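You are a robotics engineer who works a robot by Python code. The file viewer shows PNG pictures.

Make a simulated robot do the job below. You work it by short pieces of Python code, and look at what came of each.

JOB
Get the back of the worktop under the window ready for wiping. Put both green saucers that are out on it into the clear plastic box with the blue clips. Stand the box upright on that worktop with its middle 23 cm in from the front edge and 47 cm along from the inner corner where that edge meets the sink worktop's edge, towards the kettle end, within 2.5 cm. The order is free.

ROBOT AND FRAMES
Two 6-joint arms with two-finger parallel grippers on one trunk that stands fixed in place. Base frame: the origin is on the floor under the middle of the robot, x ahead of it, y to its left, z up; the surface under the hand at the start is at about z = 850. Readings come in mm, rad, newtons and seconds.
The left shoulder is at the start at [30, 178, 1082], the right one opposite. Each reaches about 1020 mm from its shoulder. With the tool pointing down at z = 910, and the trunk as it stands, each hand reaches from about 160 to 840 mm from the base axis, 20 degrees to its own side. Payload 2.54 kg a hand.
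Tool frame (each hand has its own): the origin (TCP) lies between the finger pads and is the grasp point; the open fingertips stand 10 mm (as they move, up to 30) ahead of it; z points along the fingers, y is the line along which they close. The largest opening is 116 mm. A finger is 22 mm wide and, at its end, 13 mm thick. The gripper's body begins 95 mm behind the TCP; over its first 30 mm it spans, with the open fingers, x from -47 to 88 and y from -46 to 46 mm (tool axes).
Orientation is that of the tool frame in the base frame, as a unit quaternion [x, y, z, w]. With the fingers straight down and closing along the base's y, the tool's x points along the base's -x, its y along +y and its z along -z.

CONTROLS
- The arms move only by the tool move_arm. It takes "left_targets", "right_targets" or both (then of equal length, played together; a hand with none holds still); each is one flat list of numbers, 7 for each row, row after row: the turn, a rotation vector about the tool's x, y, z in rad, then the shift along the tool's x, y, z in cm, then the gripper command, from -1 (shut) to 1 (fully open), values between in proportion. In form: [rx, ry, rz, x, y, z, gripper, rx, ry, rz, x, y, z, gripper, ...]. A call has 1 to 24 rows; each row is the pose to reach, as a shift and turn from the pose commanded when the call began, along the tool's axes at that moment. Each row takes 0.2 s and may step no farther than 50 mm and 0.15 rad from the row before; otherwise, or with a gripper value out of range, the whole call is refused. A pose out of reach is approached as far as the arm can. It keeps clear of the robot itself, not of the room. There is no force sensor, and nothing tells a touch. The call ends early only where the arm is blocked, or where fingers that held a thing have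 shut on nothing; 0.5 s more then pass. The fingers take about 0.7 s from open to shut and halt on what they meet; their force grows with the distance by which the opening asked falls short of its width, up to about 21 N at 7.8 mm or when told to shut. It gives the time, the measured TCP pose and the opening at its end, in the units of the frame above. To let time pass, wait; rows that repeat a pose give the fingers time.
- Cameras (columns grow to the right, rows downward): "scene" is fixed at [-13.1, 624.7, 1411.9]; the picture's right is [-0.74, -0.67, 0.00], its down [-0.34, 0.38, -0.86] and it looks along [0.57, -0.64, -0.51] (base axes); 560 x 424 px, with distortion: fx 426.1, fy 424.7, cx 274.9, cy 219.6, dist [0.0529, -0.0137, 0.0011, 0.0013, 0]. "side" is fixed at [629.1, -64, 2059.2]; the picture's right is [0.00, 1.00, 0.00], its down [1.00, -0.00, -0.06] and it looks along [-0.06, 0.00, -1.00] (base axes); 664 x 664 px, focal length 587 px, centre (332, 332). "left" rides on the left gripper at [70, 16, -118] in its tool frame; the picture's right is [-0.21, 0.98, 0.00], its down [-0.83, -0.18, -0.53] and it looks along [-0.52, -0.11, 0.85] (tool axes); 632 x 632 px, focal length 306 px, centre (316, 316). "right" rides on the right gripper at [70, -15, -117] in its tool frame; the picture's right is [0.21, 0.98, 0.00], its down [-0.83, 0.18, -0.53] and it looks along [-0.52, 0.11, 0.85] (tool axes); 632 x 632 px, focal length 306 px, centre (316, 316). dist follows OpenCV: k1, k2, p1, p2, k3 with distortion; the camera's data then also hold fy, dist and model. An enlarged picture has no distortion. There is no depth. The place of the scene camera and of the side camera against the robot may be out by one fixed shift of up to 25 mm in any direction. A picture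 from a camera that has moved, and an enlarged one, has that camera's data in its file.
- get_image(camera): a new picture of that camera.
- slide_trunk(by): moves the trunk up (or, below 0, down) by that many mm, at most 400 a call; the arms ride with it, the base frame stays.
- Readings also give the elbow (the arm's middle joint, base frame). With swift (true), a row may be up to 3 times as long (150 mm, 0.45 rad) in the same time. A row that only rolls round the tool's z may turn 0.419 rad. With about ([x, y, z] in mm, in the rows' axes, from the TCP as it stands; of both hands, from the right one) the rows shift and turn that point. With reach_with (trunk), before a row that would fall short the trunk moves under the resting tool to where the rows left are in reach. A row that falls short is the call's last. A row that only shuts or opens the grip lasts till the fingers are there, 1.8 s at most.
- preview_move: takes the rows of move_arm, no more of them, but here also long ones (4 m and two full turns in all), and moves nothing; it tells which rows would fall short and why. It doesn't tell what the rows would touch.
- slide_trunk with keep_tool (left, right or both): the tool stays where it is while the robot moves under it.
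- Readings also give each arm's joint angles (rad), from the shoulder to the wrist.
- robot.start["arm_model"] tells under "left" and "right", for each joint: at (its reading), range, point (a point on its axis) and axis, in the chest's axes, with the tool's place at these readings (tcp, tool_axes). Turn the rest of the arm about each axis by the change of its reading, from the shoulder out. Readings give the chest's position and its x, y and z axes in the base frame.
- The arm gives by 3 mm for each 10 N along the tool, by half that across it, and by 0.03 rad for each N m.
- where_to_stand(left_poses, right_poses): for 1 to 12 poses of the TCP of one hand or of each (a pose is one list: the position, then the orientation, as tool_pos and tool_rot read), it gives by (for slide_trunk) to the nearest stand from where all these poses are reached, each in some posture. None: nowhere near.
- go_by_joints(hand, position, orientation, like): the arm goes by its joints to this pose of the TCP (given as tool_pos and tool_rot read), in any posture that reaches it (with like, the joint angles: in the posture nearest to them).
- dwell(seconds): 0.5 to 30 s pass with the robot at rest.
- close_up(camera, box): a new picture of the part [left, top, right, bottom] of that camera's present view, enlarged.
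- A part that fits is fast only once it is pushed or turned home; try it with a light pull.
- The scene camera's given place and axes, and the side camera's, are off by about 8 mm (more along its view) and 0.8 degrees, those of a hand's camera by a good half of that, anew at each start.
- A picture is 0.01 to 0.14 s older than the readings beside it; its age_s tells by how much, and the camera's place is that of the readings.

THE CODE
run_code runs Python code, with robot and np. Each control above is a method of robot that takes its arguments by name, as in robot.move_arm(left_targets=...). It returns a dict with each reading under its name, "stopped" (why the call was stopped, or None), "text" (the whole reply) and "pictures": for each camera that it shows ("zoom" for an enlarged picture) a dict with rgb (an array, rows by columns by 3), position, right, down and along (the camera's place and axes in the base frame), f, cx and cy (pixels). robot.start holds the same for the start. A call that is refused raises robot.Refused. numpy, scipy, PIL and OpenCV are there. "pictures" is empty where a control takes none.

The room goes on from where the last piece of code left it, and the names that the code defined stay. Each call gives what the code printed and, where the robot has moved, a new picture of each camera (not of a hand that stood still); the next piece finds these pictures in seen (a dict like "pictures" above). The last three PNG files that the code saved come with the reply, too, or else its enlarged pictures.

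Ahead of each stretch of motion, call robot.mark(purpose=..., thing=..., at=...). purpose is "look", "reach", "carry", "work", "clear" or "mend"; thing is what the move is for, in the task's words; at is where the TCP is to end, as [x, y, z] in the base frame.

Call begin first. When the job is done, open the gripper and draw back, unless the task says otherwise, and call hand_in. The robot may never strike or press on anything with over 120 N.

Request:
begin()

```text
The code runs in /workdir/runs/start0.
t: 0.0
left_tool_pos: [396.6, 326.4, 1246.3]
left_tool_rot: [0.0, 1.0, 0.001, 0.0]
left_finger_gap: 115.8
left_joint angles: [0.386, -0.082, 0.0, 1.389, 0.0, 1.569, -0.386]
left_elbow: [4.3, 166.6, 1434.9]
right_tool_pos: [532.4, -48.5, 1190.3]
right_tool_rot: [0.0, 1.0, 0.001, -0.001]
right_finger_gap: 115.7
right_joint angles: [-0.253, 0.258, 0.0, 1.531, 0.0, 1.569, 0.253]
right_elbow: [114.7, -156.2, 1420.2]
trunk travel left (down, up): [-130.0, 410.0]
chest position: [3.1, -0.5, 1079.8]
chest axes: [[1.0, -0.0002, -0.0022], [0.0002, 1.0, -0.0006], [0.0022, 0.0006, 1.0]]
at 0 s; pictures: scene, right, left, side
```

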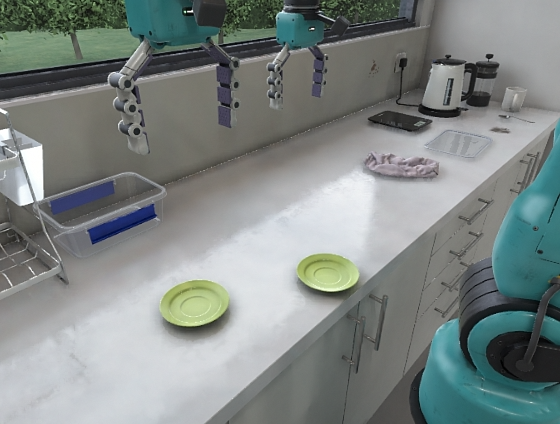

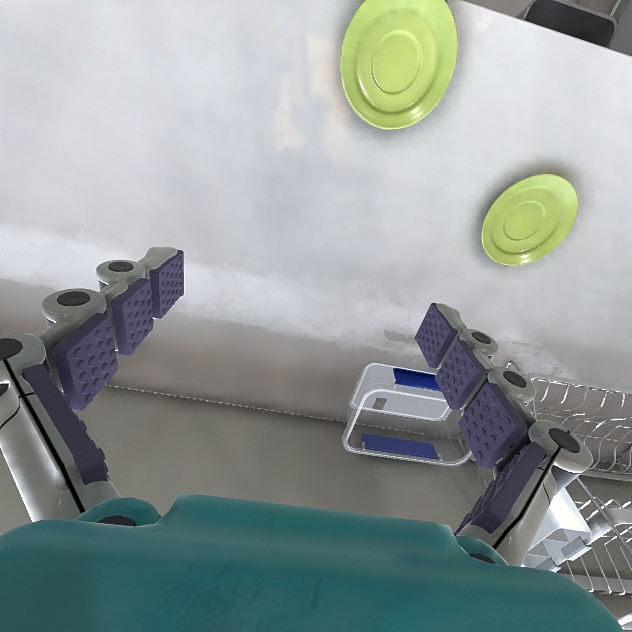

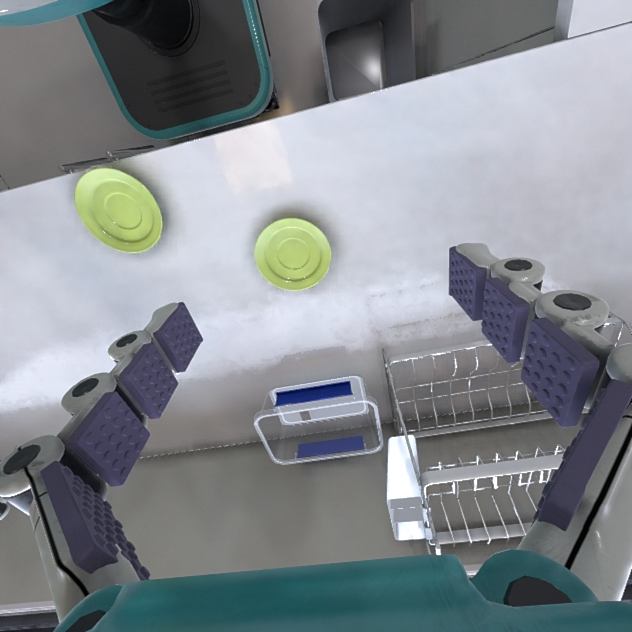

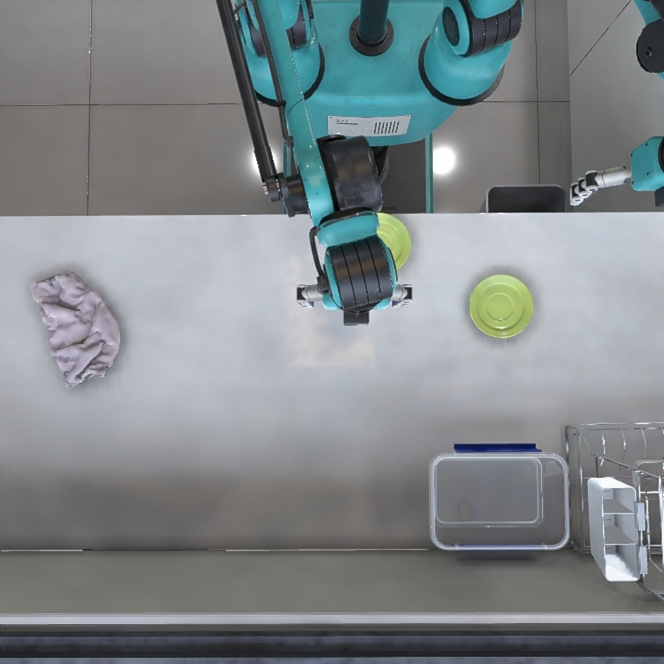

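```python
import numpy as np, cv2
from PIL import Image
from scipy.spatial.transform import Rotation as Rot
S=robot.start
print(S.keys())
for k,p in S['pictures'].items():
    print(k,{a:(b if a!='rgb' else b.shape) for a,b in p.items()})
print(S['arm_model'])
def ray(p,u,v):
    if 'dist' in p and p['dist'] is not None and np.any(np.array(p['dist'])!=0):
        K=np.array([[p['f'],0,p['cx']],[0,p.get('fy',p['f']),p['cy']],[0,0,1]])
        x,y=cv2.undistortPoints(np.array([[[u,v]]],float),K,np.array(p['dist'],float))[0,0]
    else:
        x=(u-p['cx'])/p['f'];y=(v-p['cy'])/p.get('fy',p['f'])
    d=np.array(p['right'])*x+np.array(p['down'])*y+np.array(p['along'])
    return np.array(p['position'],float),d/np.linalg.norm(d)
def onz(p,u,v,z):
    o,d=ray(p,u,v);return o+d*(z-o[2])/d[2]
def proj(p,P):
    P=np.atleast_2d(np.array(P,float))-np.array(p['position'])
    c=np.stack([P@np.array(p['right']),P@np.array(p['down']),P@np.array(p['along'])],1)
    K=np.array([[p['f'],0,p['cx']],[0,p.get('fy',p['f']),p['cy']],[0,0,1]],float)
    d=np.array(p['dist'],float) if p.get('dist') is not None else np.zeros(5)
    return cv2.projectPoints(c,np.zeros(3),np.zeros(3),K,d)[0][:,0]
def tri(*obs):
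    A=np.zeros((3,3));b=np.zeros(3);R=[]
    for p,u,v in obs:
        o,d=ray(p,u,v);M=np.eye(3)-np.outer(d,d);A+=M;b+=M@o;R.append((o,M))
    X=np.linalg.solve(A,b)
    return X,[np.linalg.norm(M@(X-o)) for o,M in R]
np.set_printoptions(precision=3,suppress=True)
z1=robot.close_up(camera='left',box=[474,0,632,158])
z2=robot.close_up(camera='side',box=[410,400,610,600])
z3=robot.close_up(camera='scene',box=[20,140,190,290])
print(z1['text'])
```

```text
dict_keys(['stopped', 'text', 't', 'left_tool_pos', 'left_tool_rot', 'left_finger_gap', 'left_joint angles', 'left_elbow', 'right_tool_pos', 'right_tool_rot', 'right_finger_gap', 'right_joint angles', 'right_elbow', 'trunk travel left (down, up)', 'chest position', 'chest axes', 'pictures', 'arm_model'])
scene {'position': array([ -13.1,  624.7, 1411.9]), 'right': array([-0.7447, -0.6674,  0.    ]), 'down': array([-0.3435,  0.3833, -0.8574]), 'along': array([ 0.5722, -0.6385, -0.5147]), 'f': 426.1, 'cx': 274.9, 'cy': 219.6, 'fy': 424.7, 'dist': array([ 0.0529, -0.0137,  0.0011,  0.0013,  0.    ]), 'model': 'radial', 'age_s': 0.086, 'rgb': (424, 560, 3)}
right {'position': array([ 463.2,  -63.2, 1306.6]), 'right': array([-0.2135,  0.9769, -0.0011]), 'down': array([0.826 , 0.1811, 0.5337]), 'along': array([ 0.5215,  0.113 , -0.8457]), 'f': 305.8, 'cx': 316.0, 'cy': 316.0, 'age_s': 0.086, 'rgb': (632, 632, 3)}
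left {'position': array([ 325.7,  342.7, 1363.7]), 'right': array([ 0.2145,  0.9768, -0.    ]), 'down': array([ 0.8266, -0.1815,  0.5327]), 'along': array([ 0.5204, -0.1143, -0.8463]), 'f': 305.8, 'cx': 316.0, 'cy': 316.0, 'age_s': 0.085, 'rgb': (632, 632, 3)}
side {'position': array([ 629.1,  -64. , 2059.2]), 'right': array([0.0024, 1.    , 0.    ]), 'down': array([ 0.998 , -0.0024, -0.0638]), 'along': array([-6.38e-02,  2.00e-04, -9.98e-01]), 'f': 587.0, 'cx': 332.0, 'cy': 332.0, 'age_s': 0.083, 'rgb': (664, 664, 3)}
{'left': {'at': [0.38642, -0.08273, 0.0, 1.38893, -0.00017, 1.56905, -0.38642], 'range': [[-2.25147, 2.25147], [-0.90757, 1.46608], [0.0, 0.0], [0.48869, 2.9147], [-2.86234, 2.86234], [-2.00713, 2.00713], [-3.00197, 3.00197]], 'point': [[28.0, 177.5, -162.3], [27.6, 177.4, 1.5], [19.2, 174.1, 107.2], [-0.2, 166.2, 353.8], [297.0, 287.2, 413.6], [389.6, 324.9, 413.8], [389.8, 325.0, 348.8]], 'axis': [[-0.0022, -0.0006, 1.0], [0.0, 0.0, 0.0], [0.0, 0.0, 0.0], [0.0, 0.0, 0.0], [-0.9263, -0.3769, -0.0023], [-0.3769, 0.9263, -0.0001], [-0.0038, -0.0014, 1.0]], 'slides': [False, False, False, False, False, False, False], 'tcp': [390.5, 325.2, 168.8], 'tool_axes': [[-1.0, 0.0, -0.0038], [0.0, 1.0, 0.0014], [0.0038, 0.0014, -1.0]]}, 'right': {'at': [-0.25342, 0.25831, 0.0, 1.53135, -0.00035, 1.56957, 0.25377], 'range': [[-2.25147, 2.25147], [-0.90757, 1.46608], [0.0, 0.0], [0.48869, 2.9147], [-2.86234, 2.86234], [-2.00713, 2.00713], [-3.00197, 3.00197]], 'point': [[28.0, -178.7, -162.5], [27.6, -178.8, 1.3], [53.6, -172.1, 103.9], [114.3, -156.4, 343.3], [430.0, -74.6, 357.0], [526.8, -49.5, 357.2], [527.0, -49.5, 292.2]], 'axis': [[0.0022, 0.0006, -1.0], [0.0, 0.0, 0.0], [0.0, 0.0, 0.0], [0.0, 0.0, 0.0], [0.968, 0.2508, 0.0023], [-0.2508, 0.968, -0.0003], [0.0035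, 0.0006, -1.0]], 'slides': [False, False, False, False, False, False, False], 'tcp': [527.7, -49.4, 112.2], 'tool_axes': [[-1.0, 0.0002, -0.0035], [0.0002, 1.0, 0.0006], [0.0035, 0.0006, -1.0]]}}
4.00 times; it has an f, cx and cy of its own
at 0 s; pictures: 002_zoom.png, 003_zoom.png, 004_zoom.png
```

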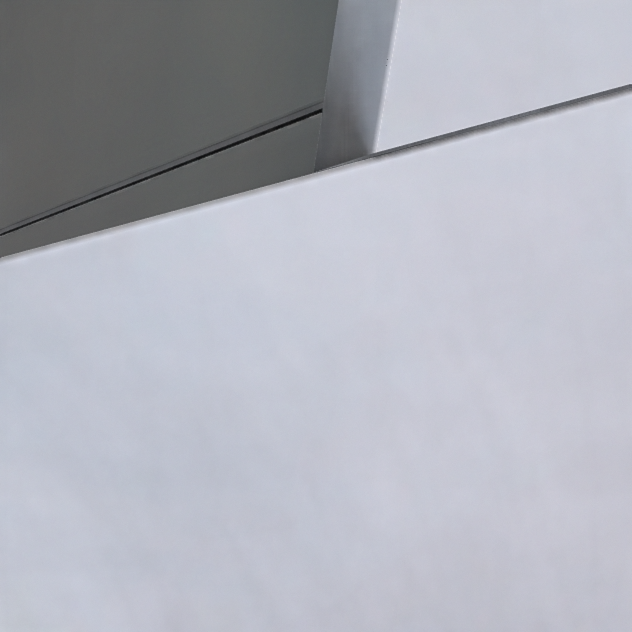

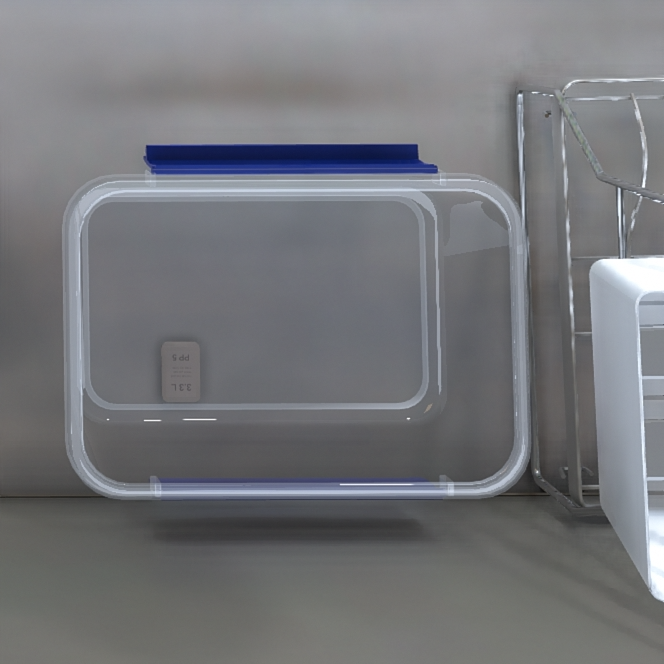

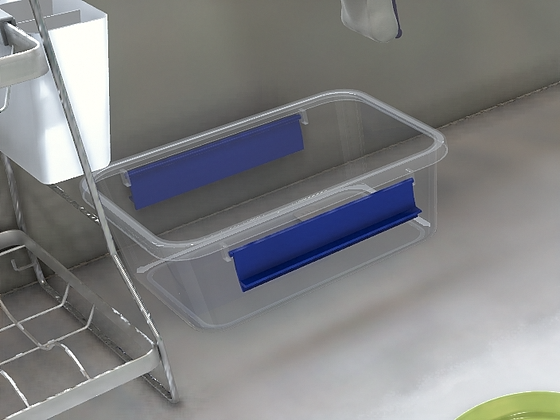

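```python
P=S['pictures']
zc=z1['pictures']['zoom']; zb_side=z2['pictures']['zoom']; zb_scene=z3['pictures']['zoom']
zs1=robot.close_up(camera='scene',box=[145,255,245,345])['pictures']['zoom']
zs2=robot.close_up(camera='scene',box=[280,230,380,320])['pictures']['zoom']
zb_left=robot.close_up(camera='left',box=[240,335,410,505])['pictures']['zoom']
print('corner',onz(zc,374,153,850),onz(zc,372,160,850), onz(zc,398,2,850))
for u,v in [(0,259),(300,176),(630,91)]: print('edge',onz(zc,u,v,850))
for u,v in [(0,192),(180,141),(330,102),(500,56)]: print('edge L',onz(P['left'],u,v,850))
for u,v in [(0,216),(250,214),(450,213),(660,212)]: print('edge side',onz(P['side'],u,v,850))
for u,v in [(470,3),(630,56)]: print('edge R',onz(P['right'],u,v,850))
for u,v in [(208,422),(380,273),(548,126)]: print('edge scene',onz(P['scene'],u,v,850))
for u,v in [(0,549),(400,548)]: print('back side',onz(P['side'],u,v,850))
print(tri((P['left'],293,254),(P['right'],530,219)))
print(tri((P['left'],293,254),(P['right'],530,219),(P['side'],501,306),(P['scene'],194,302)))
print(tri((P['left'],119,210),(P['right'],399,58),(P['scene'],328,272)))
```

```text
corner [304.858 672.478 850.   ] [306.505 672.216 850.   ] [269.837 672.241 850.   ]
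edge [306.528 558.552 850.   ]
edge [305.698 650.657 850.   ]
edge [306.406 746.78  850.   ]
edge L [ 308.081 -165.09   850.   ]
edge L [304.265 144.185 850.   ]
edge L [305.374 366.902 850.   ]
edge L [304.612 590.91  850.   ]
edge side [ 307.13 -757.22  850.  ]
edge side [ 304.14  -234.621  850.   ]
edge side [303.021 183.604 850.   ]
edge side [301.952 622.836 850.   ]
edge R [321.725  74.385 850.   ]
edge R [322.767 274.571 850.   ]
edge scene [309.091 407.657 850.   ]
edge scene [299.982 -56.836 850.   ]
edge scene [  293.539 -1319.584   850.   ]
back side [ 988.669 -734.272  850.   ]
back side [988.63   72.324 850.   ]
(array([508.581, 263.124, 855.874]), [np.float64(3.6313446638183513), np.float64(3.631344663818206)])
(array([505.601, 269.839, 863.175]), [np.float64(7.1370793214613455), np.float64(10.393431471756438), np.float64(13.07392304538802), np.float64(3.062666632245544)])
(array([378.427,  13.956, 855.688]), [np.float64(8.060124861295503), np.float64(3.788898646671411), np.float64(4.818844737899021)])
at 0 s; pictures: 005_zoom.png, 006_zoom.png, 007_zoom.png
```

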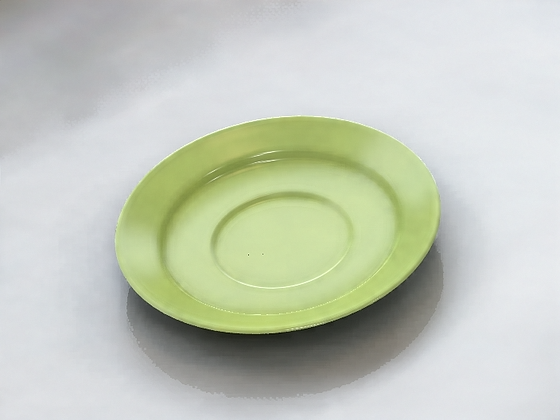

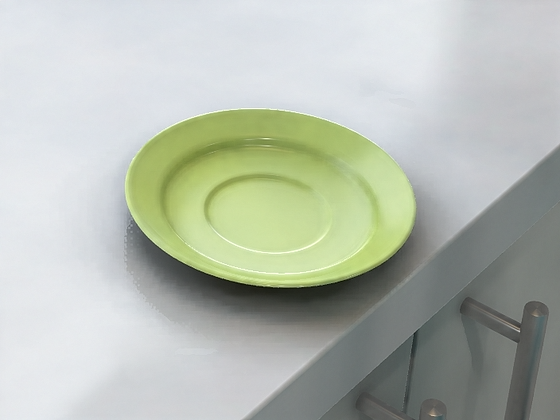

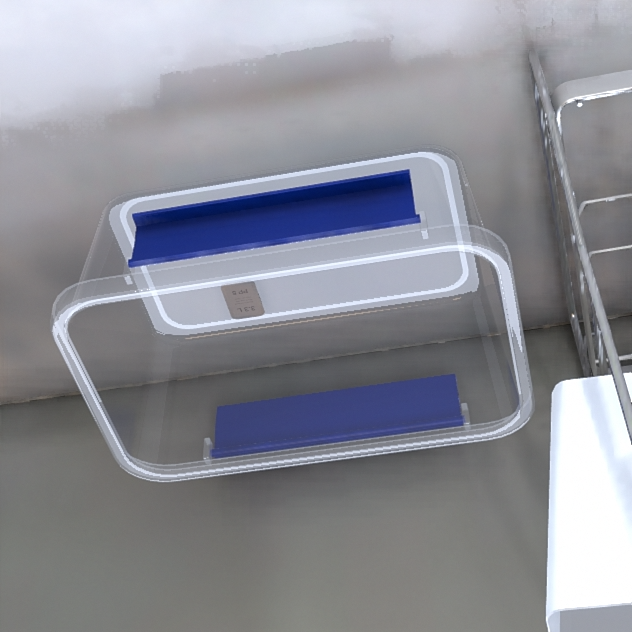

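```python
def cu(cam,box): return robot.close_up(camera=cam,box=[int(b) for b in box])['pictures']['zoom']
zA_left=cu('left',[240,201,346,307]); zB_left=cu('left',[66,157,172,263])
zA_right=cu('right',[472,161,588,277]); zB_right=cu('right',[328,0,468,140])
zA_side=cu('side',[446,251,557,362]); zB_side=cu('side',[326,190,437,301])
zg=cu('scene',[80,0,290,160]); zg2=cu('scene',[230,0,380,114]); zg3=cu('side',[285,215,425,355])
def mont(ps,name,w=None):
    ims=[p['rgb'] if isinstance(p,dict) else p for p in ps]
    h=max(i.shape[0] for i in ims)
    ims=[np.pad(i,((0,h-i.shape[0]),(0,0),(0,0))) for i in ims]
    Image.fromarray(np.hstack(ims).astype(np.uint8)).save(name)
mont([zA_left,zA_right,zA_side],'a.png');mont([zB_left,zB_right,zB_side],'b.png');mont([zg,zg2,zg3],'g.png')
```

```text
at 0 s; pictures: a.png, b.png, g.png
```

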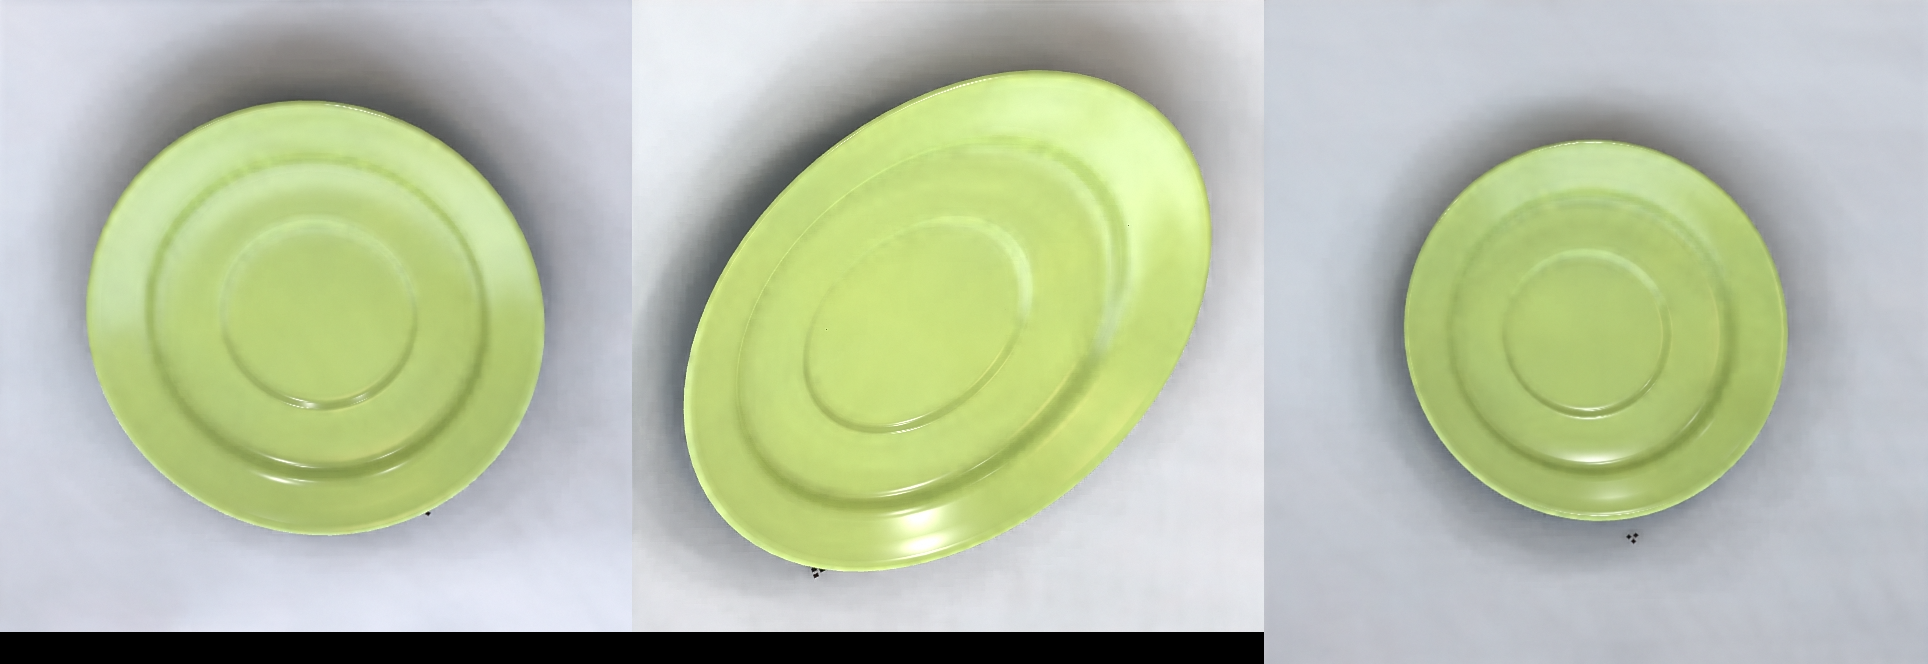

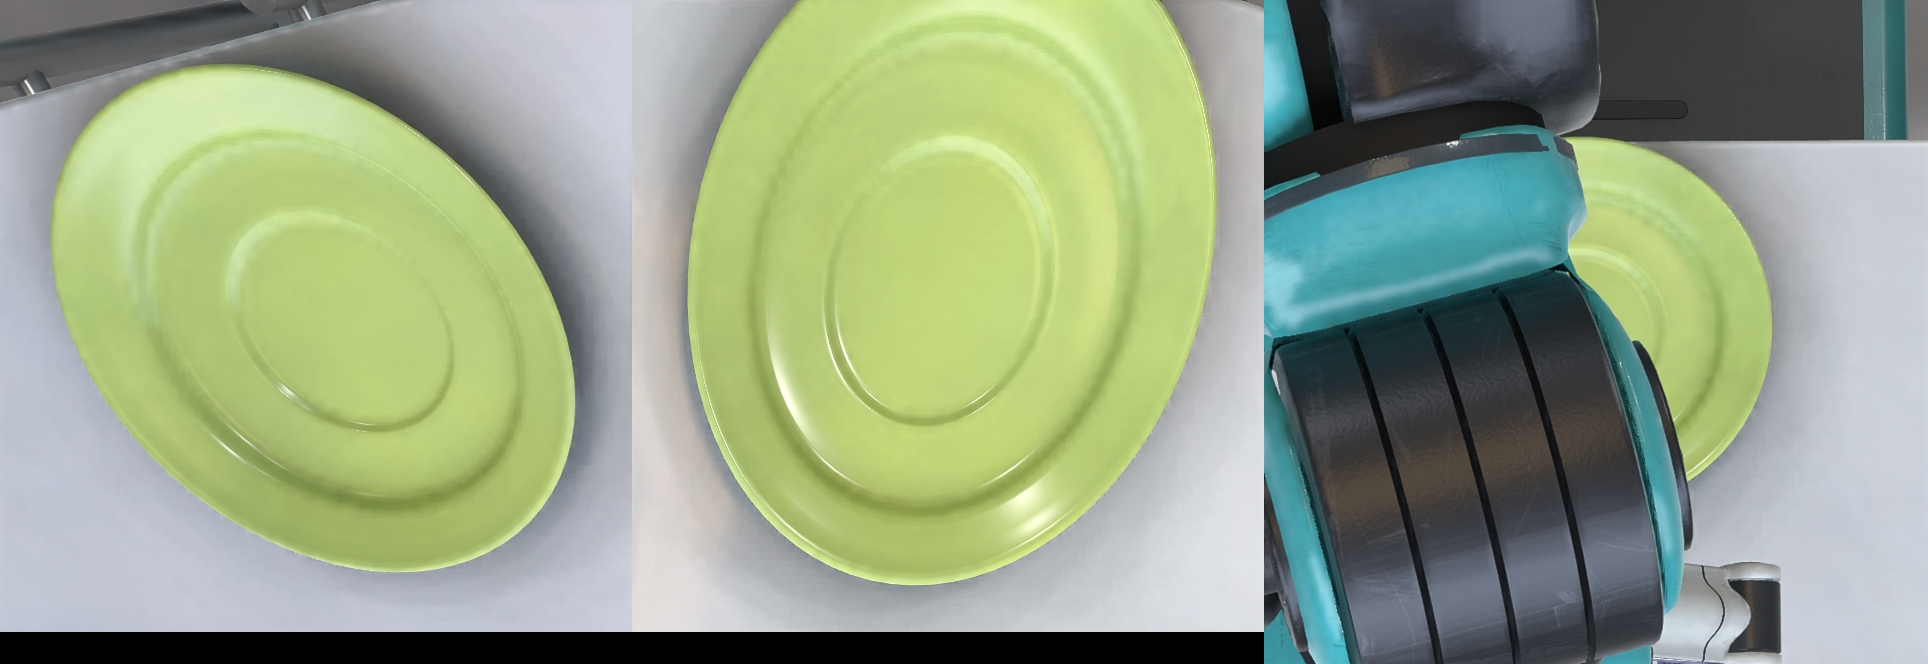

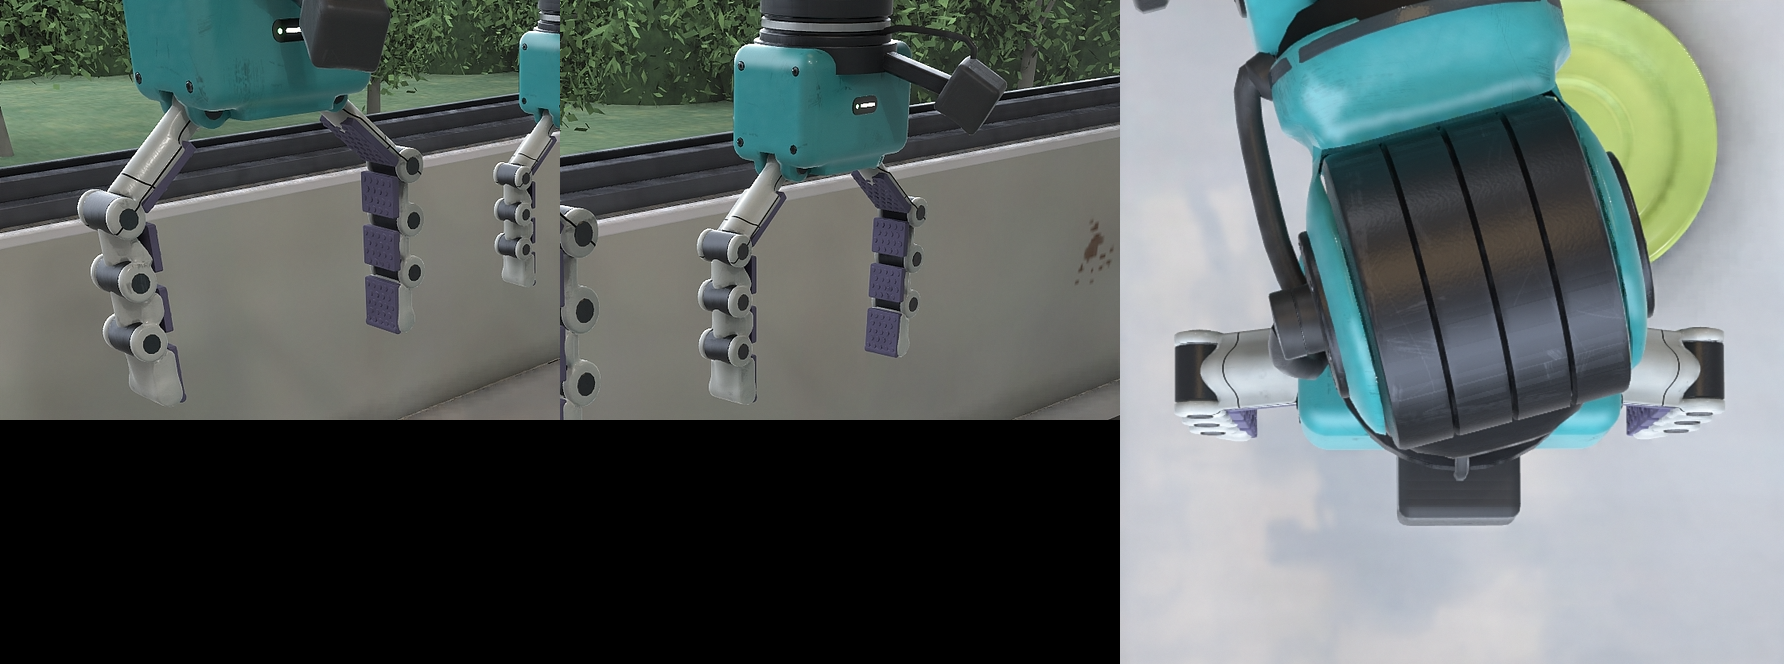

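```python
zb_right=cu('right',[330,345,480,495])
zfL1=cu('left',[110,280,216,386]); zfL2=cu('left',[435,230,541,336])
zfR1=cu('right',[95,235,201,341]); zfR2=cu('right',[400,290,506,396])
zsL1=cu('scene',[85,90,185,165]); zsL2=cu('scene',[180,60,280,135]); zsR=cu('scene',[250,45,350,120])
mont([zb_right,zb_left,zb_side],'a.png');mont([zfL1,zfL2,zfR1],'b.png');mont([zfR2,zsL1,zsL2,zsR],'g.png')
```

```text
at 0 s; pictures: a.png, b.png
```

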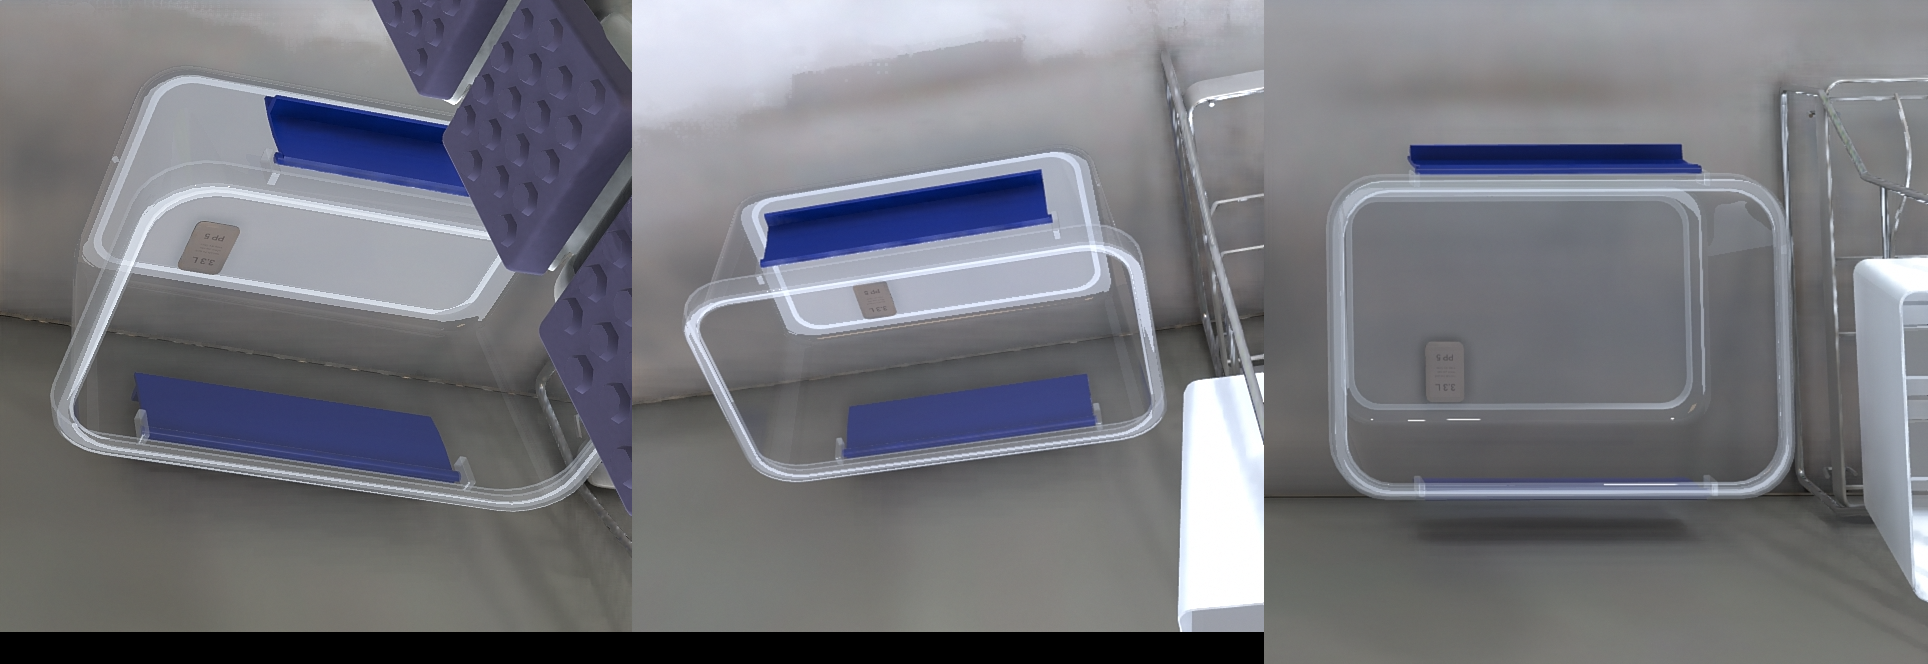

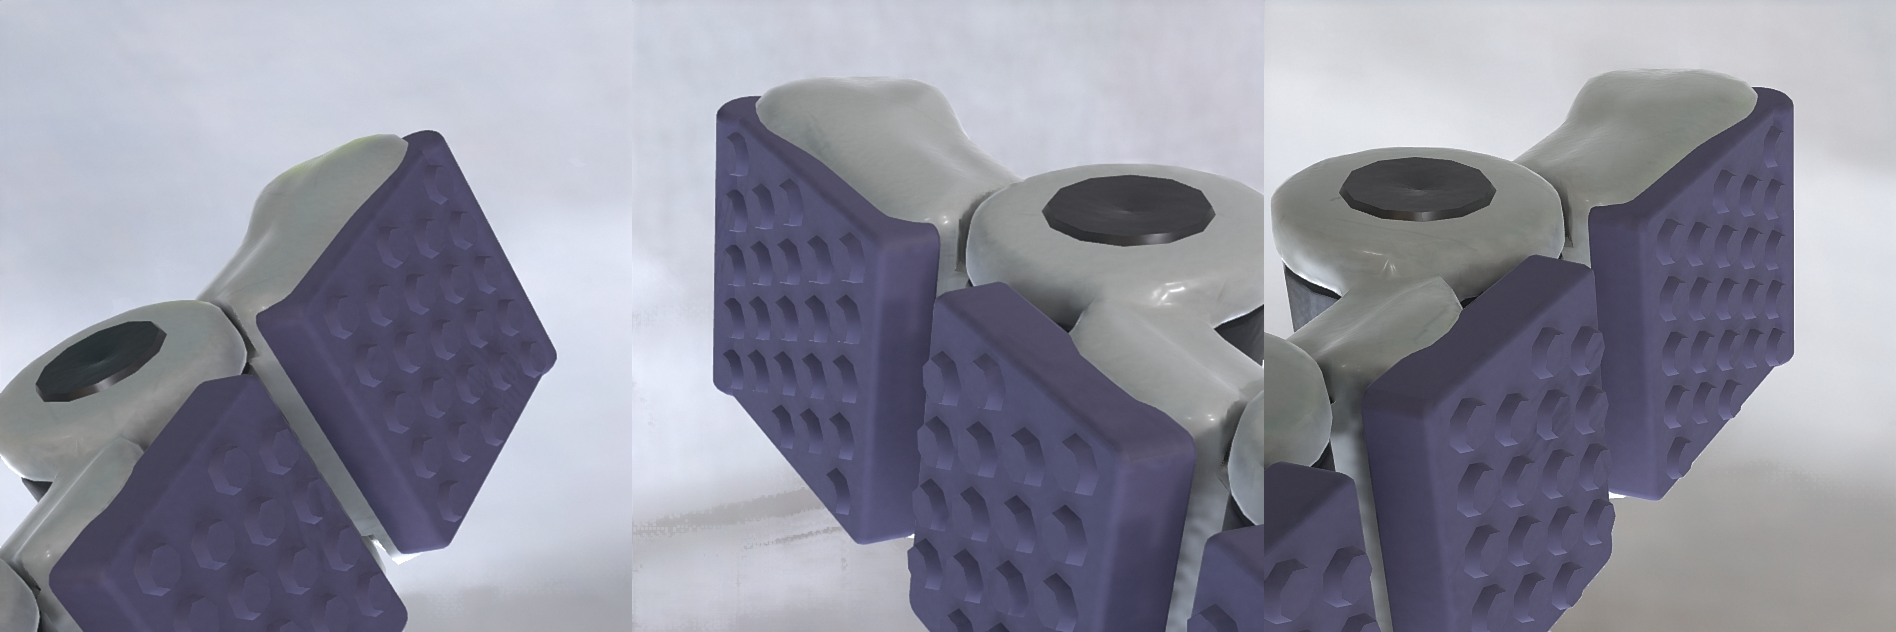

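```python
mont([zfR2],'c1.png');mont([zsL1,zsL2,zsR],'c2.png')
def pose(r,h): return np.array(r[h+'_tool_pos'],float),Rot.from_quat(r[h+'_tool_rot']).as_matrix()
def ontool(p,u,v,r,h,ax,val):
    t,R=pose(r,h);o,d=ray(p,u,v);o=R.T@(o-t);d=R.T@d
    return o+d*(val-o[ax])/d[ax]
for p,u,v,h,y in [(zfL1,441,130,'left',-57.9),(zfL1,559,356,'left',-57.9),(zfL1,447,548,'left',-57.9),(zfL2,85,108,'left',57.9),(zfL2,82,390,'left',57.9),(zfL2,224,544,'left',57.9),(zfR1,530,92,'right',-57.9),(zfR1,530,360,'right',-57.9)]:
    print(h,ontool(p,u,v,S,h,1,y))
```

```text
left [ 16.142 -57.9     4.958]
left [ -6.165 -57.9     5.139]
left [ -5.125 -57.9   -19.294]
left [20.    57.9   -3.197]
left [-1.162 57.9   -3.325]
left [  0.95   57.9   -26.403]
right [ 14.98  -57.9     2.765]
right [ -5.837 -57.9     2.053]
at 0 s; pictures: c1.png, c2.png
```

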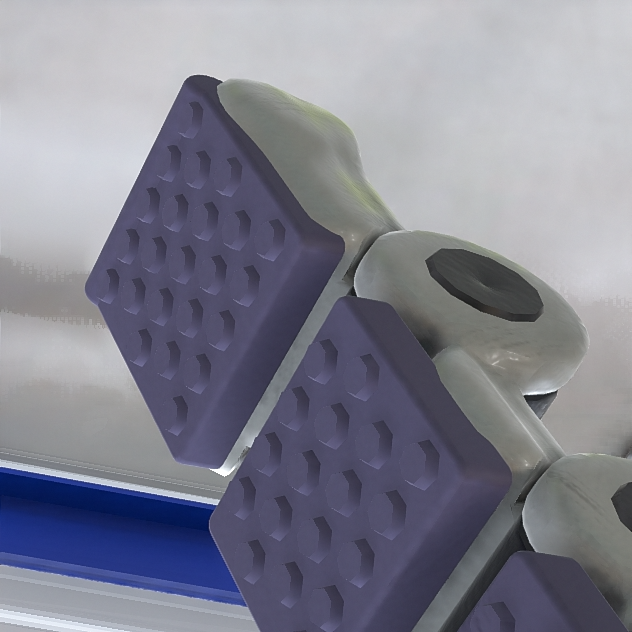

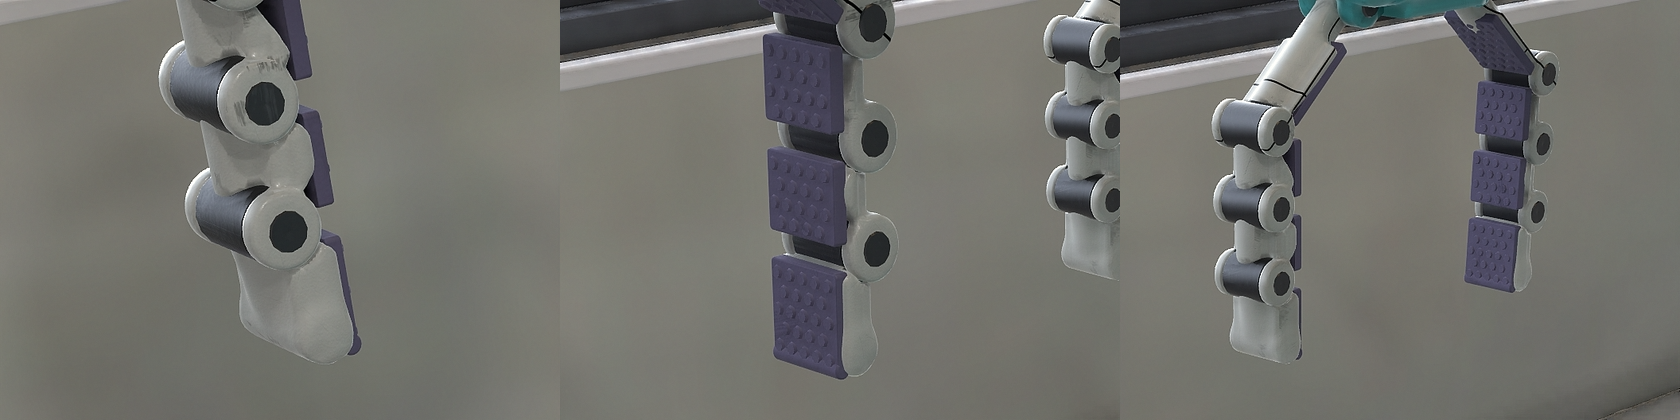

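```python
from scipy.optimize import least_squares
def greenmask(p):
    a=p['rgb'].astype(float); g=(a[...,1]-a[...,2])/(a[...,1]+a[...,2]+20)
    m=((g>0.11)&(a[...,0]>0.6*a[...,1])).astype(np.uint8)
    m=cv2.morphologyEx(m,cv2.MORPH_CLOSE,np.ones((5,5),np.uint8))
    return m
def contour(p,n=40,filt=None):
    m=greenmask(p);cs,_=cv2.findContours(m,cv2.RETR_EXTERNAL,cv2.CHAIN_APPROX_NONE)
    c=max(cs,key=cv2.contourArea)[:,0].astype(float);H,W=m.shape
    c=c[(c[:,0]>2)&(c[:,1]>2)&(c[:,0]<W-3)&(c[:,1]<H-3)]
    if filt: c=c[filt(c)]
    return c[np.linspace(0,len(c)-1,n).astype(int)]+0.5
zeR=cu('right',[460,0,632,172]); zeL=cu('left',[150,40,350,240])
def edgepts(p,us,v0,v1,w=12):
    g=cv2.GaussianBlur(p['rgb'].astype(float).mean(2),(0,0),1.0);out=[]
    for u,v in zip(us,np.linspace(v0,v1,len(us))):
        u=int(u);a=max(int(v-w),0);col=g[a:int(v+w),u];d=np.abs(np.diff(col));out.append((u+.5,a+d.argmax()+1.0))
    return out
mont([zeR,zeL],'c1.png')
circ=[('left',zA_left,0),('right',zA_right,0),('side',zA_side,0),('scene',zs1,0),('left',zB_left,1),('right',zB_right,1),('scene',zs2,1)]
CO=[(c,p,S,i,contour(p)) for c,p,i in circ]+[('side',zB_side,S,1,contour(zB_side,20,lambda c:(c[:,0]>440)|((c[:,1]<165)&(c[:,0]>330))))]
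print(edgepts(P['side'],np.linspace(10,250,6),216,214,5),edgepts(P['side'],[440,470,600,650],213,212,5))
print(zA_left['cx'],zA_left['f'],(316-240)*632/106)
```

```text
[(10.5, np.float64(216.0)), (58.5, np.float64(216.0)), (106.5, np.float64(216.0)), (154.5, np.float64(215.0)), (202.5, np.float64(215.0)), (250.5, np.float64(215.0))] [(440.5, np.float64(214.0)), (470.5, np.float64(213.0)), (600.5, np.float64(212.0)), (650.5, np.float64(212.0))]
453.1 1823.2 453.1320754716981
at 0 s; pictures: c1.png
```

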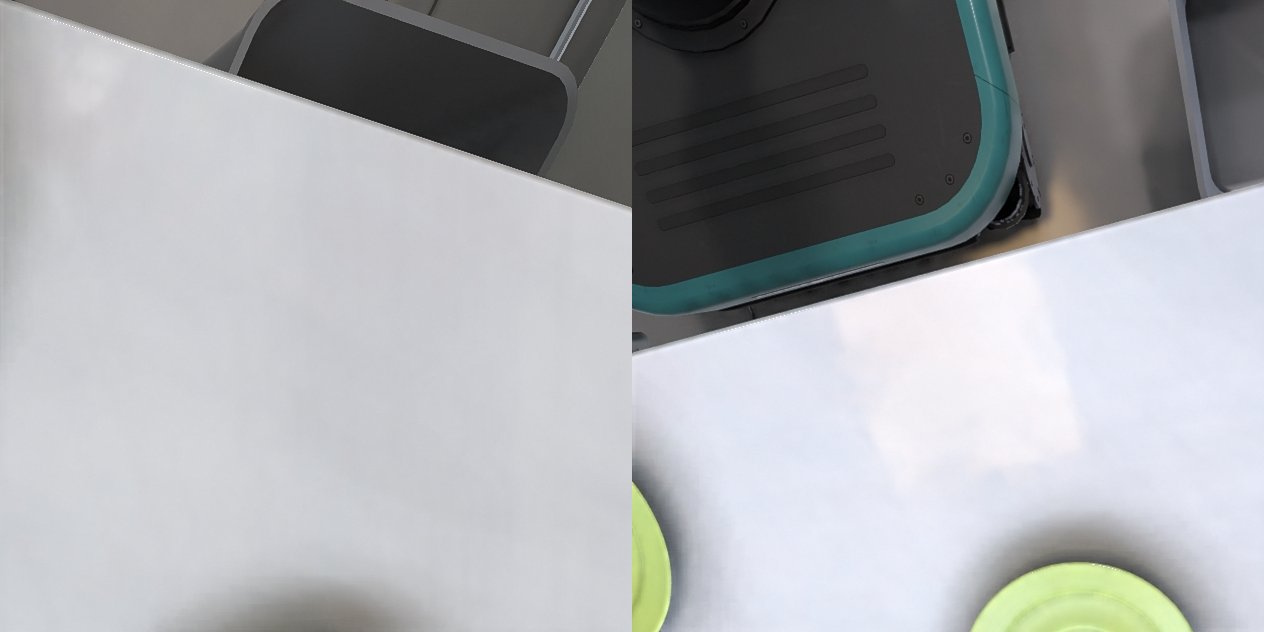

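```python
V={'left':np.zeros(6),'right':np.zeros(6),'scene':np.zeros(6),'side':np.zeros(6),
   's0':np.array([505.,268]),'s1':np.array([378.,14]),'rim':np.array([65.,868]),'zt':np.array([850.]),
   'front':np.array([308.,0]),'back':np.array([988.]),
   'tip':np.array([0.,11,58,5]),'hub':np.array([13.,68,-22,-42,-62]),
   'c1':np.array([790.,170,895]),'c2':np.array([790.,330,895]),'c3':np.array([970.,170,895]),'c4':np.array([970.,330,895]),
   'l1':np.array([930.,200,852]),'l2':np.array([930.,222,852])}
def cor(c,p,r,W=None):
    W=W or V; d=W[c]; q=dict(p)
    dR=Rot.from_rotvec(d[3:]/1000).as_matrix();dt=d[:3]
    if c in('left','right'):
        t,R=pose(r,c); dt=R@dt; dR=R@dR@R.T
    q['position']=np.array(p['position'])+dt
    for k in('right','down','along'): q[k]=dR@np.array(p[k])
    return q
PO=[] # cam,pic,reading,fn(W)->3d,u,v,sigma(mm)
def tipf(h,sx,sy,r=S):
    t,R=pose(r,h);return lambda W:t+R@np.array([W['tip'][0]+sx*W['tip'][1],sy*W['tip'][2],W['tip'][3]])
def hubf(h,sx,sy,i,r=S):
    t,R=pose(r,h);return lambda W:t+R@np.array([W['tip'][0]+sx*W['hub'][0],sy*W['hub'][1],W['hub'][1+i]])
def pt(k): return lambda W:W[k]
def add(c,p,f,u,v,s=1.0,r=S): PO.append((c,p,r,f,u,v,s))
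for c,p,h,sx,sy,u,v in [('left',zfL1,'left',1,-1,439,126),('left',zfL1,'left',-1,-1,560,356),('left',zfL2,'left',1,1,85,101),('left',zfL2,'left',-1,1,81,391),
  ('right',zfR1,'right',1,-1,530,88),('right',zfR1,'right',-1,-1,531,362),('right',zfR2,'right',1,1,188,73),('right',zfR2,'right',-1,1,83,294),
  ('scene',zsL2,'left',-1,-1,214,356),('scene',zsL2,'left',1,-1,282,380),('scene',zsL1,'left',1,1,360,355),('scene',zsR,'right',-1,-1,345,284),('scene',zsR,'right',1,-1,392,293),('scene',zsR,'right',1,1,182,359)]:
    add(c,p,tipf(h,sx,sy),u,v,0.6)
for c,p,h,sx,sy,i,u,v in [('left',zfL1,'left',1,-1,1,101,359),('left',zfL2,'left',1,1,1,497,205),('right',zfR1,'right',1,-1,1,153,185),('right',zfR2,'right',1,1,1,485,282),
  ('scene',zsL1,'left',1,1,1,289,231),('scene',zsL1,'left',1,1,2,265,104),('scene',zsL2,'left',1,-1,1,317,249),('scene',zsL2,'left',1,-1,2,314,138),('scene',zsL2,'left',1,-1,3,312,21),
  ('scene',zsR,'right',1,1,1,161,283),('scene',zsR,'right',1,1,2,161,209),('scene',zsR,'right',1,1,3,161,132),('scene',zsR,'right',1,-1,1,418,212),('scene',zsR,'right',1,-1,2,423,144),('scene',zsR,'right',1,-1,3,429,74),
  ('left',P['left'],'left',1,-1,2,86,387),('left',P['left'],'left',1,-1,3,22,457),('left',P['left'],'left',1,1,2,571,301),
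  ('right',P['right'],'right',1,-1,2,73,298),('right',P['right'],'right',1,1,2,514,377),('right',P['right'],'right',1,1,3,564,440),
  ('side',zg3,'right',-1,-1,3,83,416),('side',zg3,'right',-1,-1,2,89,425),('side',zg3,'right',-1,-1,1,94,433),('side',zg3,'right',-1,1,3,578,413),('side',zg3,'right',-1,1,2,568,422),('side',zg3,'right',-1,1,1,557,430)]:
    add(c,p,hubf(h,sx,sy,i),u,v,0.6)
for c,p,k,u,v in [('left',zb_left,'c1',133,213),('left',zb_left,'c2',410,170),('right',zb_right,'c1',275,96),('side',zb_side,'c1',147,145),('side',zb_side,'c2',417,144),('scene',zb_scene,'c1',421,212),
  ('left',zb_left,'l1',232,320),('left',zb_left,'l2',265,315),('right',zb_right,'l1',177,270),('right',zb_right,'l2',220,276),('side',zb_side,'l1',162,402),('side',zb_side,'l2',200,402),
  ('left',zb_left,'c3',217,406),('left',zb_left,'c4',455,374),('right',zb_right,'c3',136,373),('right',zb_right,'c4',431,417),('scene',zb_scene,'c3',303,148),('scene',zb_scene,'c4',136,209)]:
    add(c,p,pt(k),u,v,1.0)
EO=[('left',zc,S,'front',0,257),('left',zc,S,'front',300,176),('left',zeL,S,'front',0,353),('left',zeL,S,'front',300,272),('left',zeL,S,'front',630,183),('left',zB_left,S,'front',0,103),
    ('right',zeR,S,'front',230,73),('right',zeR,S,'front',630,207),('right',zeR,S,'front',60,15),('side',zB_side,S,'front',400,140),('side',zB_side,S,'front',660,140),('side',P['side'],S,'front',10,216),('side',P['side'],S,'front',200,215),('side',P['side'],S,'front',620,212),
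    ('scene',zs2,S,'front',245,418),('scene',zs2,S,'front',559,146),('scene',P['scene'],S,'front',208,422),
    ('left',zb_left,S,'back',0,405),('left',zb_left,S,'back',560,323),('right',zb_right,S,'back',0,315),('right',zb_right,S,'back',535,395),('right',P['right'],S,'back',120,386),('side',zb_side,S,'back',0,497),('side',zb_side,S,'back',520,495),('side',P['side'],S,'back',10,550.5),('scene',zb_scene,S,'back',450,122),('scene',zb_scene,S,'back',558,85)]
EXTRA=[]
def resid(W):
    out=[]
    for c in('left','right'): out+=list(W[c][:3]/4)+list(W[c][3:]/8)
    for c in('scene','side'): out+=list(W[c][:3]/14)+list(W[c][3:]/14)
    out+=[(W['zt'][0]-850)/5,W['tip'][0]/3,(W['tip'][2]-58.3)/1]
    for c,p,r,f,u,v,s in PO:
        q=cor(c,p,r,W);o,d=ray(q,u,v);X=f(W)-o;out+=list((X-d*(X@d))/s)
    for c,p,r,k,u,v in EO:
        q=cor(c,p,r,W);o,d=ray(q,u,v);a=np.array([W[k][0],0,W['zt'][0]]);e=np.array([W['front'][1]/1000,1,0]);n=np.cross(d,e);n/=np.linalg.norm(n)
        out.append((a-o)@n/1.2)
    for c,p,r,i,uv in CO:
        q=cor(c,p,r,W);o=q['position']
        d=np.outer((uv[:,0]-q['cx'])/q['f'],q['right'])+np.outer((uv[:,1]-q['cy'])/q.get('fy',q['f']),q['down'])+q['along']
        d/=np.linalg.norm(d,axis=1)[:,None]
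        X=o+d*((W['rim'][1]-o[2])/d[:,2])[:,None]
        e=X[:,:2]-W['s%d'%i];n=np.linalg.norm(e,axis=1);k=((e/n[:,None])*d[:,:2]).sum(1)/d[:,2]
        out+=list((n-(W['rim'][0]-1.5)-1.5*np.sqrt(1+k*k))/1.5)
    for f in EXTRA: out+=list(f(W))
    return np.array(out)
def fit():
    global V
    ks=list(V);sz=np.cumsum([0]+[len(V[k]) for k in ks])
    un=lambda x:{k:x[sz[i]:sz[i+1]] for i,k in enumerate(ks)}
    s=least_squares(lambda x:resid(un(x)),np.concatenate([V[k] for k in ks]),loss='soft_l1',max_nfev=30)
    V=un(s.x);sd=un(np.sqrt(np.diag(np.linalg.pinv(s.jac.T@s.jac))))
    for k in ks: print(k,V[k].round(1),sd[k].round(1))
    r=resid(V);print('rms',np.sqrt((r**2).mean()),'max',np.abs(r).max(),np.abs(r).argmax())
fit()
print('corner',onz(cor('left',zc,S),372,157,V['zt'][0]),onz(cor('left',zc,S),398,2,V['zt'][0]))
```

```text
left [-3.7 -1.1  5.8  0.9 -9.2  4.5] [2.4 0.4 3.7 1.6 1.8 1.4]
right [ 1.8  3.3 -4.4  4.3  5.1 -4.9] [2.4 0.4 3.6 1.7 2.1 1.7]
scene [  3.9  -4.4  -0.1 -12.6   1.4   4.4] [3.  0.8 3.8 0.9 1.6 1.3]
side [  2.3 -10.   -2.6  -7.7  -5.5  -3.3] [3.2 1.6 4.7 1.8 2.5 1.5]
s0 [511.4 261.3] [2.6 0.6]
s1 [382.6  15. ] [2.5 0.6]
rim [ 64.6 867.9] [0.2 3.7]
zt [850.9] [3.7]
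front [315.    1.1] [2.5 1.6]
back [1000.5] [3.5]
tip [ 0.9 11.5 59.1  9.5] [2.4 0.2 0.3 3.6]
hub [ 12.7  71.3 -18.1 -42.2 -66.5] [0.4 0.3 3.6 3.6 3.6]
c1 [783.1 153.5 902.9] [2.9 0.8 3.8]
c2 [783.2 311.9 903.3] [3.  1.2 4.1]
c3 [975.7 153.  896.3] [3.7 1.  4. ]
c4 [976.3 310.9 896. ] [3.6 1.2 3.9]
l1 [943.1 169.8 855.3] [3.3 1.1 4. ]
l2 [943.1 192.8 855.1] [3.3 1.1 4. ]
rms 0.3263810048252292 max 1.996718863255812 229
corner [315.828 666.022 850.878] [280.454 666.147 850.878]
at 0 s; pictures: none, as the robot has not moved
```

```python
EXTRA.append(lambda W:[(W['tip'][3]-10)/1.0,W['tip'][0]/1.0])
fit()
ZT=V['zt'][0]
print('corner',onz(cor('left',zc,S),372,157,ZT))
def ringfit(obs):
    def f(x):
        return [np.linalg.norm(onz(cor(c,p,S),u,v,x[1])[:2]-V['s%d'%i])-x[0] for c,p,i,uv in obs for u,v in uv]
    s=least_squares(f,[40,860]);return s.x-[0,ZT],np.round(s.fun,1)
print('shoulder',ringfit([('scene',zs1,0,[(160,240),(399,212),(280,150),(270,314),(350,291),(200,298)]),('scene',zs2,1,[(159,190),(378,210),(260,137),(280,273)])]))
print('well',ringfit([('scene',zs1,0,[(210,245),(354,232),(285,191),(275,288)]),('scene',zs2,1,[(203,207),(333,217),(265,173),(275,252)])]))
# box model
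def rrect(cx,cy,a,b,r,z,yaw=0,n=8):
    pts=[]
    for k,(sx,sy) in enumerate([(1,1),(-1,1),(-1,-1),(1,-1)]):
        for t in np.linspace(k*np.pi/2,(k+1)*np.pi/2,n): pts.append([sx*(a-r)+r*np.cos(t),sy*(b-r)+r*np.sin(t)])
    pts=np.array(pts)@np.array([[np.cos(yaw),np.sin(yaw)],[-np.sin(yaw),np.cos(yaw)]])+[cx,cy]
    return np.c_[pts,np.full(len(pts),z)]
def sdr(X,cx,cy,a,b,r,yaw):
    e=X[:2]-[cx,cy];e=np.array([[np.cos(yaw),np.sin(yaw)],[-np.sin(yaw),np.cos(yaw)]])@e
    q=np.abs(e)-[a-r,b-r];return np.linalg.norm(np.maximum(q,0))+min(q.max(),0)-r
def boxfit(obs,x0):
    f=lambda x:[sdr(onz(cor(c,p,S),u,v,x[5]),*x[:5],x[6]) for c,p,uv in obs for u,v in uv]
    s=least_squares(f,x0,loss='soft_l1');print(s.x.round(3),np.round(s.fun,1));return s.x
bw=boxfit([('side',zb_side,[(200,192),(400,191),(75,300),(77,430),(200,488),(400,488),(520,300),(521,420),(87,203),(505,203),(90,476),(508,474)]),
  ('left',zb_left,[(200,283),(400,254),(85,390),(515,335),(300,458),(450,438),(62,318)]),('right',zb_right,[(300,198),(450,226),(105,305),(200,457),(450,497),(160,203)]),
  ('scene',zb_scene,[(200,126),(300,198),(395,110),(125,218)])],[887,232,82,123,25,945,0])
bf=boxfit([('side',zb_side,[(250,407),(380,407),(425,300),(86,300),(250,199)]),('left',zb_left,[(200,187),(400,157),(457,205),(300,313),(420,295),(122,225)]),('right',zb_right,[(230,85),(380,111),(125,160),(250,283),(400,310),(495,272),(155,88),(465,309)])],[887,232,65,105,18,853,0])
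def draw(c,p,r,curves,closed=True):
    im=p['rgb'].copy();q=cor(c,p,r)
    for C in curves: cv2.polylines(im,[(proj(q,C)*16).astype(np.int32)],closed,(255,0,0),1,cv2.LINE_AA,4)
    return im
cv=[rrect(*bw),rrect(*bf)]
mont([draw('scene',zb_scene,S,cv),draw('left',zb_left,S,cv),draw('right',zb_right,S,cv)],'c1.png')
ze1=cu('scene',[110,160,180,230]);ze2=cu('side',[420,440,490,510]);ze3=cu('right',[335,380,415,460])
mont([ze1,ze2,ze3],'c2.png')
```

```text
left [-4.4 -1.1  6.3  0.8 -9.2  4.5] [1.  0.4 1.2 1.6 1.8 1.4]
right [ 1.1  3.3 -4.   4.3  5.1 -4.8] [1.1 0.4 1.1 1.7 2.1 1.7]
scene [  4.6  -4.4  -0.6 -12.6   1.3   4.4] [2.1 0.8 1.4 0.9 1.6 1.3]
side [  3.1 -10.   -3.1  -7.7  -5.5  -3.3] [2.4 1.6 3.1 1.8 2.5 1.5]
s0 [512.2 261.3] [1.3 0.6]
s1 [383.4  15. ] [1.2 0.6]
rim [ 64.6 867.4] [0.2 1.4]
zt [850.4] [1.7]
front [315.7   1.1] [1.2 1.6]
back [1001.2] [2.6]
tip [ 0.1 11.5 59.1 10. ] [0.9 0.2 0.3 1. ]
hub [ 12.7  71.3 -17.6 -41.7 -66. ] [0.4 0.3 1.1 1.1 1.1]
c1 [783.9 153.5 902.4] [1.8 0.8 1.7]
c2 [784.  311.9 902.8] [2.  1.2 2.3]
c3 [976.5 153.  895.9] [2.8 1.  2. ]
c4 [977.1 310.9 895.5] [2.8 1.2 1.9]
l1 [943.9 169.8 854.9] [2.4 1.  2.1]
l2 [943.9 192.8 854.7] [2.4 1.1 2.1]
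rms 0.32670211407496214 max 1.989073447120957 229
corner [316.568 666.039 850.405]
shoulder (array([48.788, 12.569]), array([-1.1, -0.8,  0.3,  0.6,  0.3, -1.1,  0.8, -0.4,  0.6,  0.7]))
well (array([28.922,  6.942]), array([-0.3,  0.3, -0.1,  0.3,  0.3,  0.1, -0. , -0.4]))
[884.769 227.178  83.424 124.93   27.613 945.196  -0.009] [-3.6 -2.6 -1.2 -1.9  0.2 -0.4  0.5 -0.3 -1.5  0.3  0.9 -0.3  1.2  1.
  0.3 -0.2 -0.2 -1.1 -0.5  2.2  1.4  0.5 -1.2  0.7  0.8 19.9 -4.6  1.6
  0.1]
[885.258 227.285  63.239 104.413  14.617 852.323  -0.007] [-0.5 -0.8 -0.8 -2.3 -1.2  1.3  0.   1.   1.1  0.3  0.1 -0.6  0.3  0.2
 -0.5  1.1  0.3  0.9 -0.5]
at 0 s; pictures: c1.png, c2.png
```

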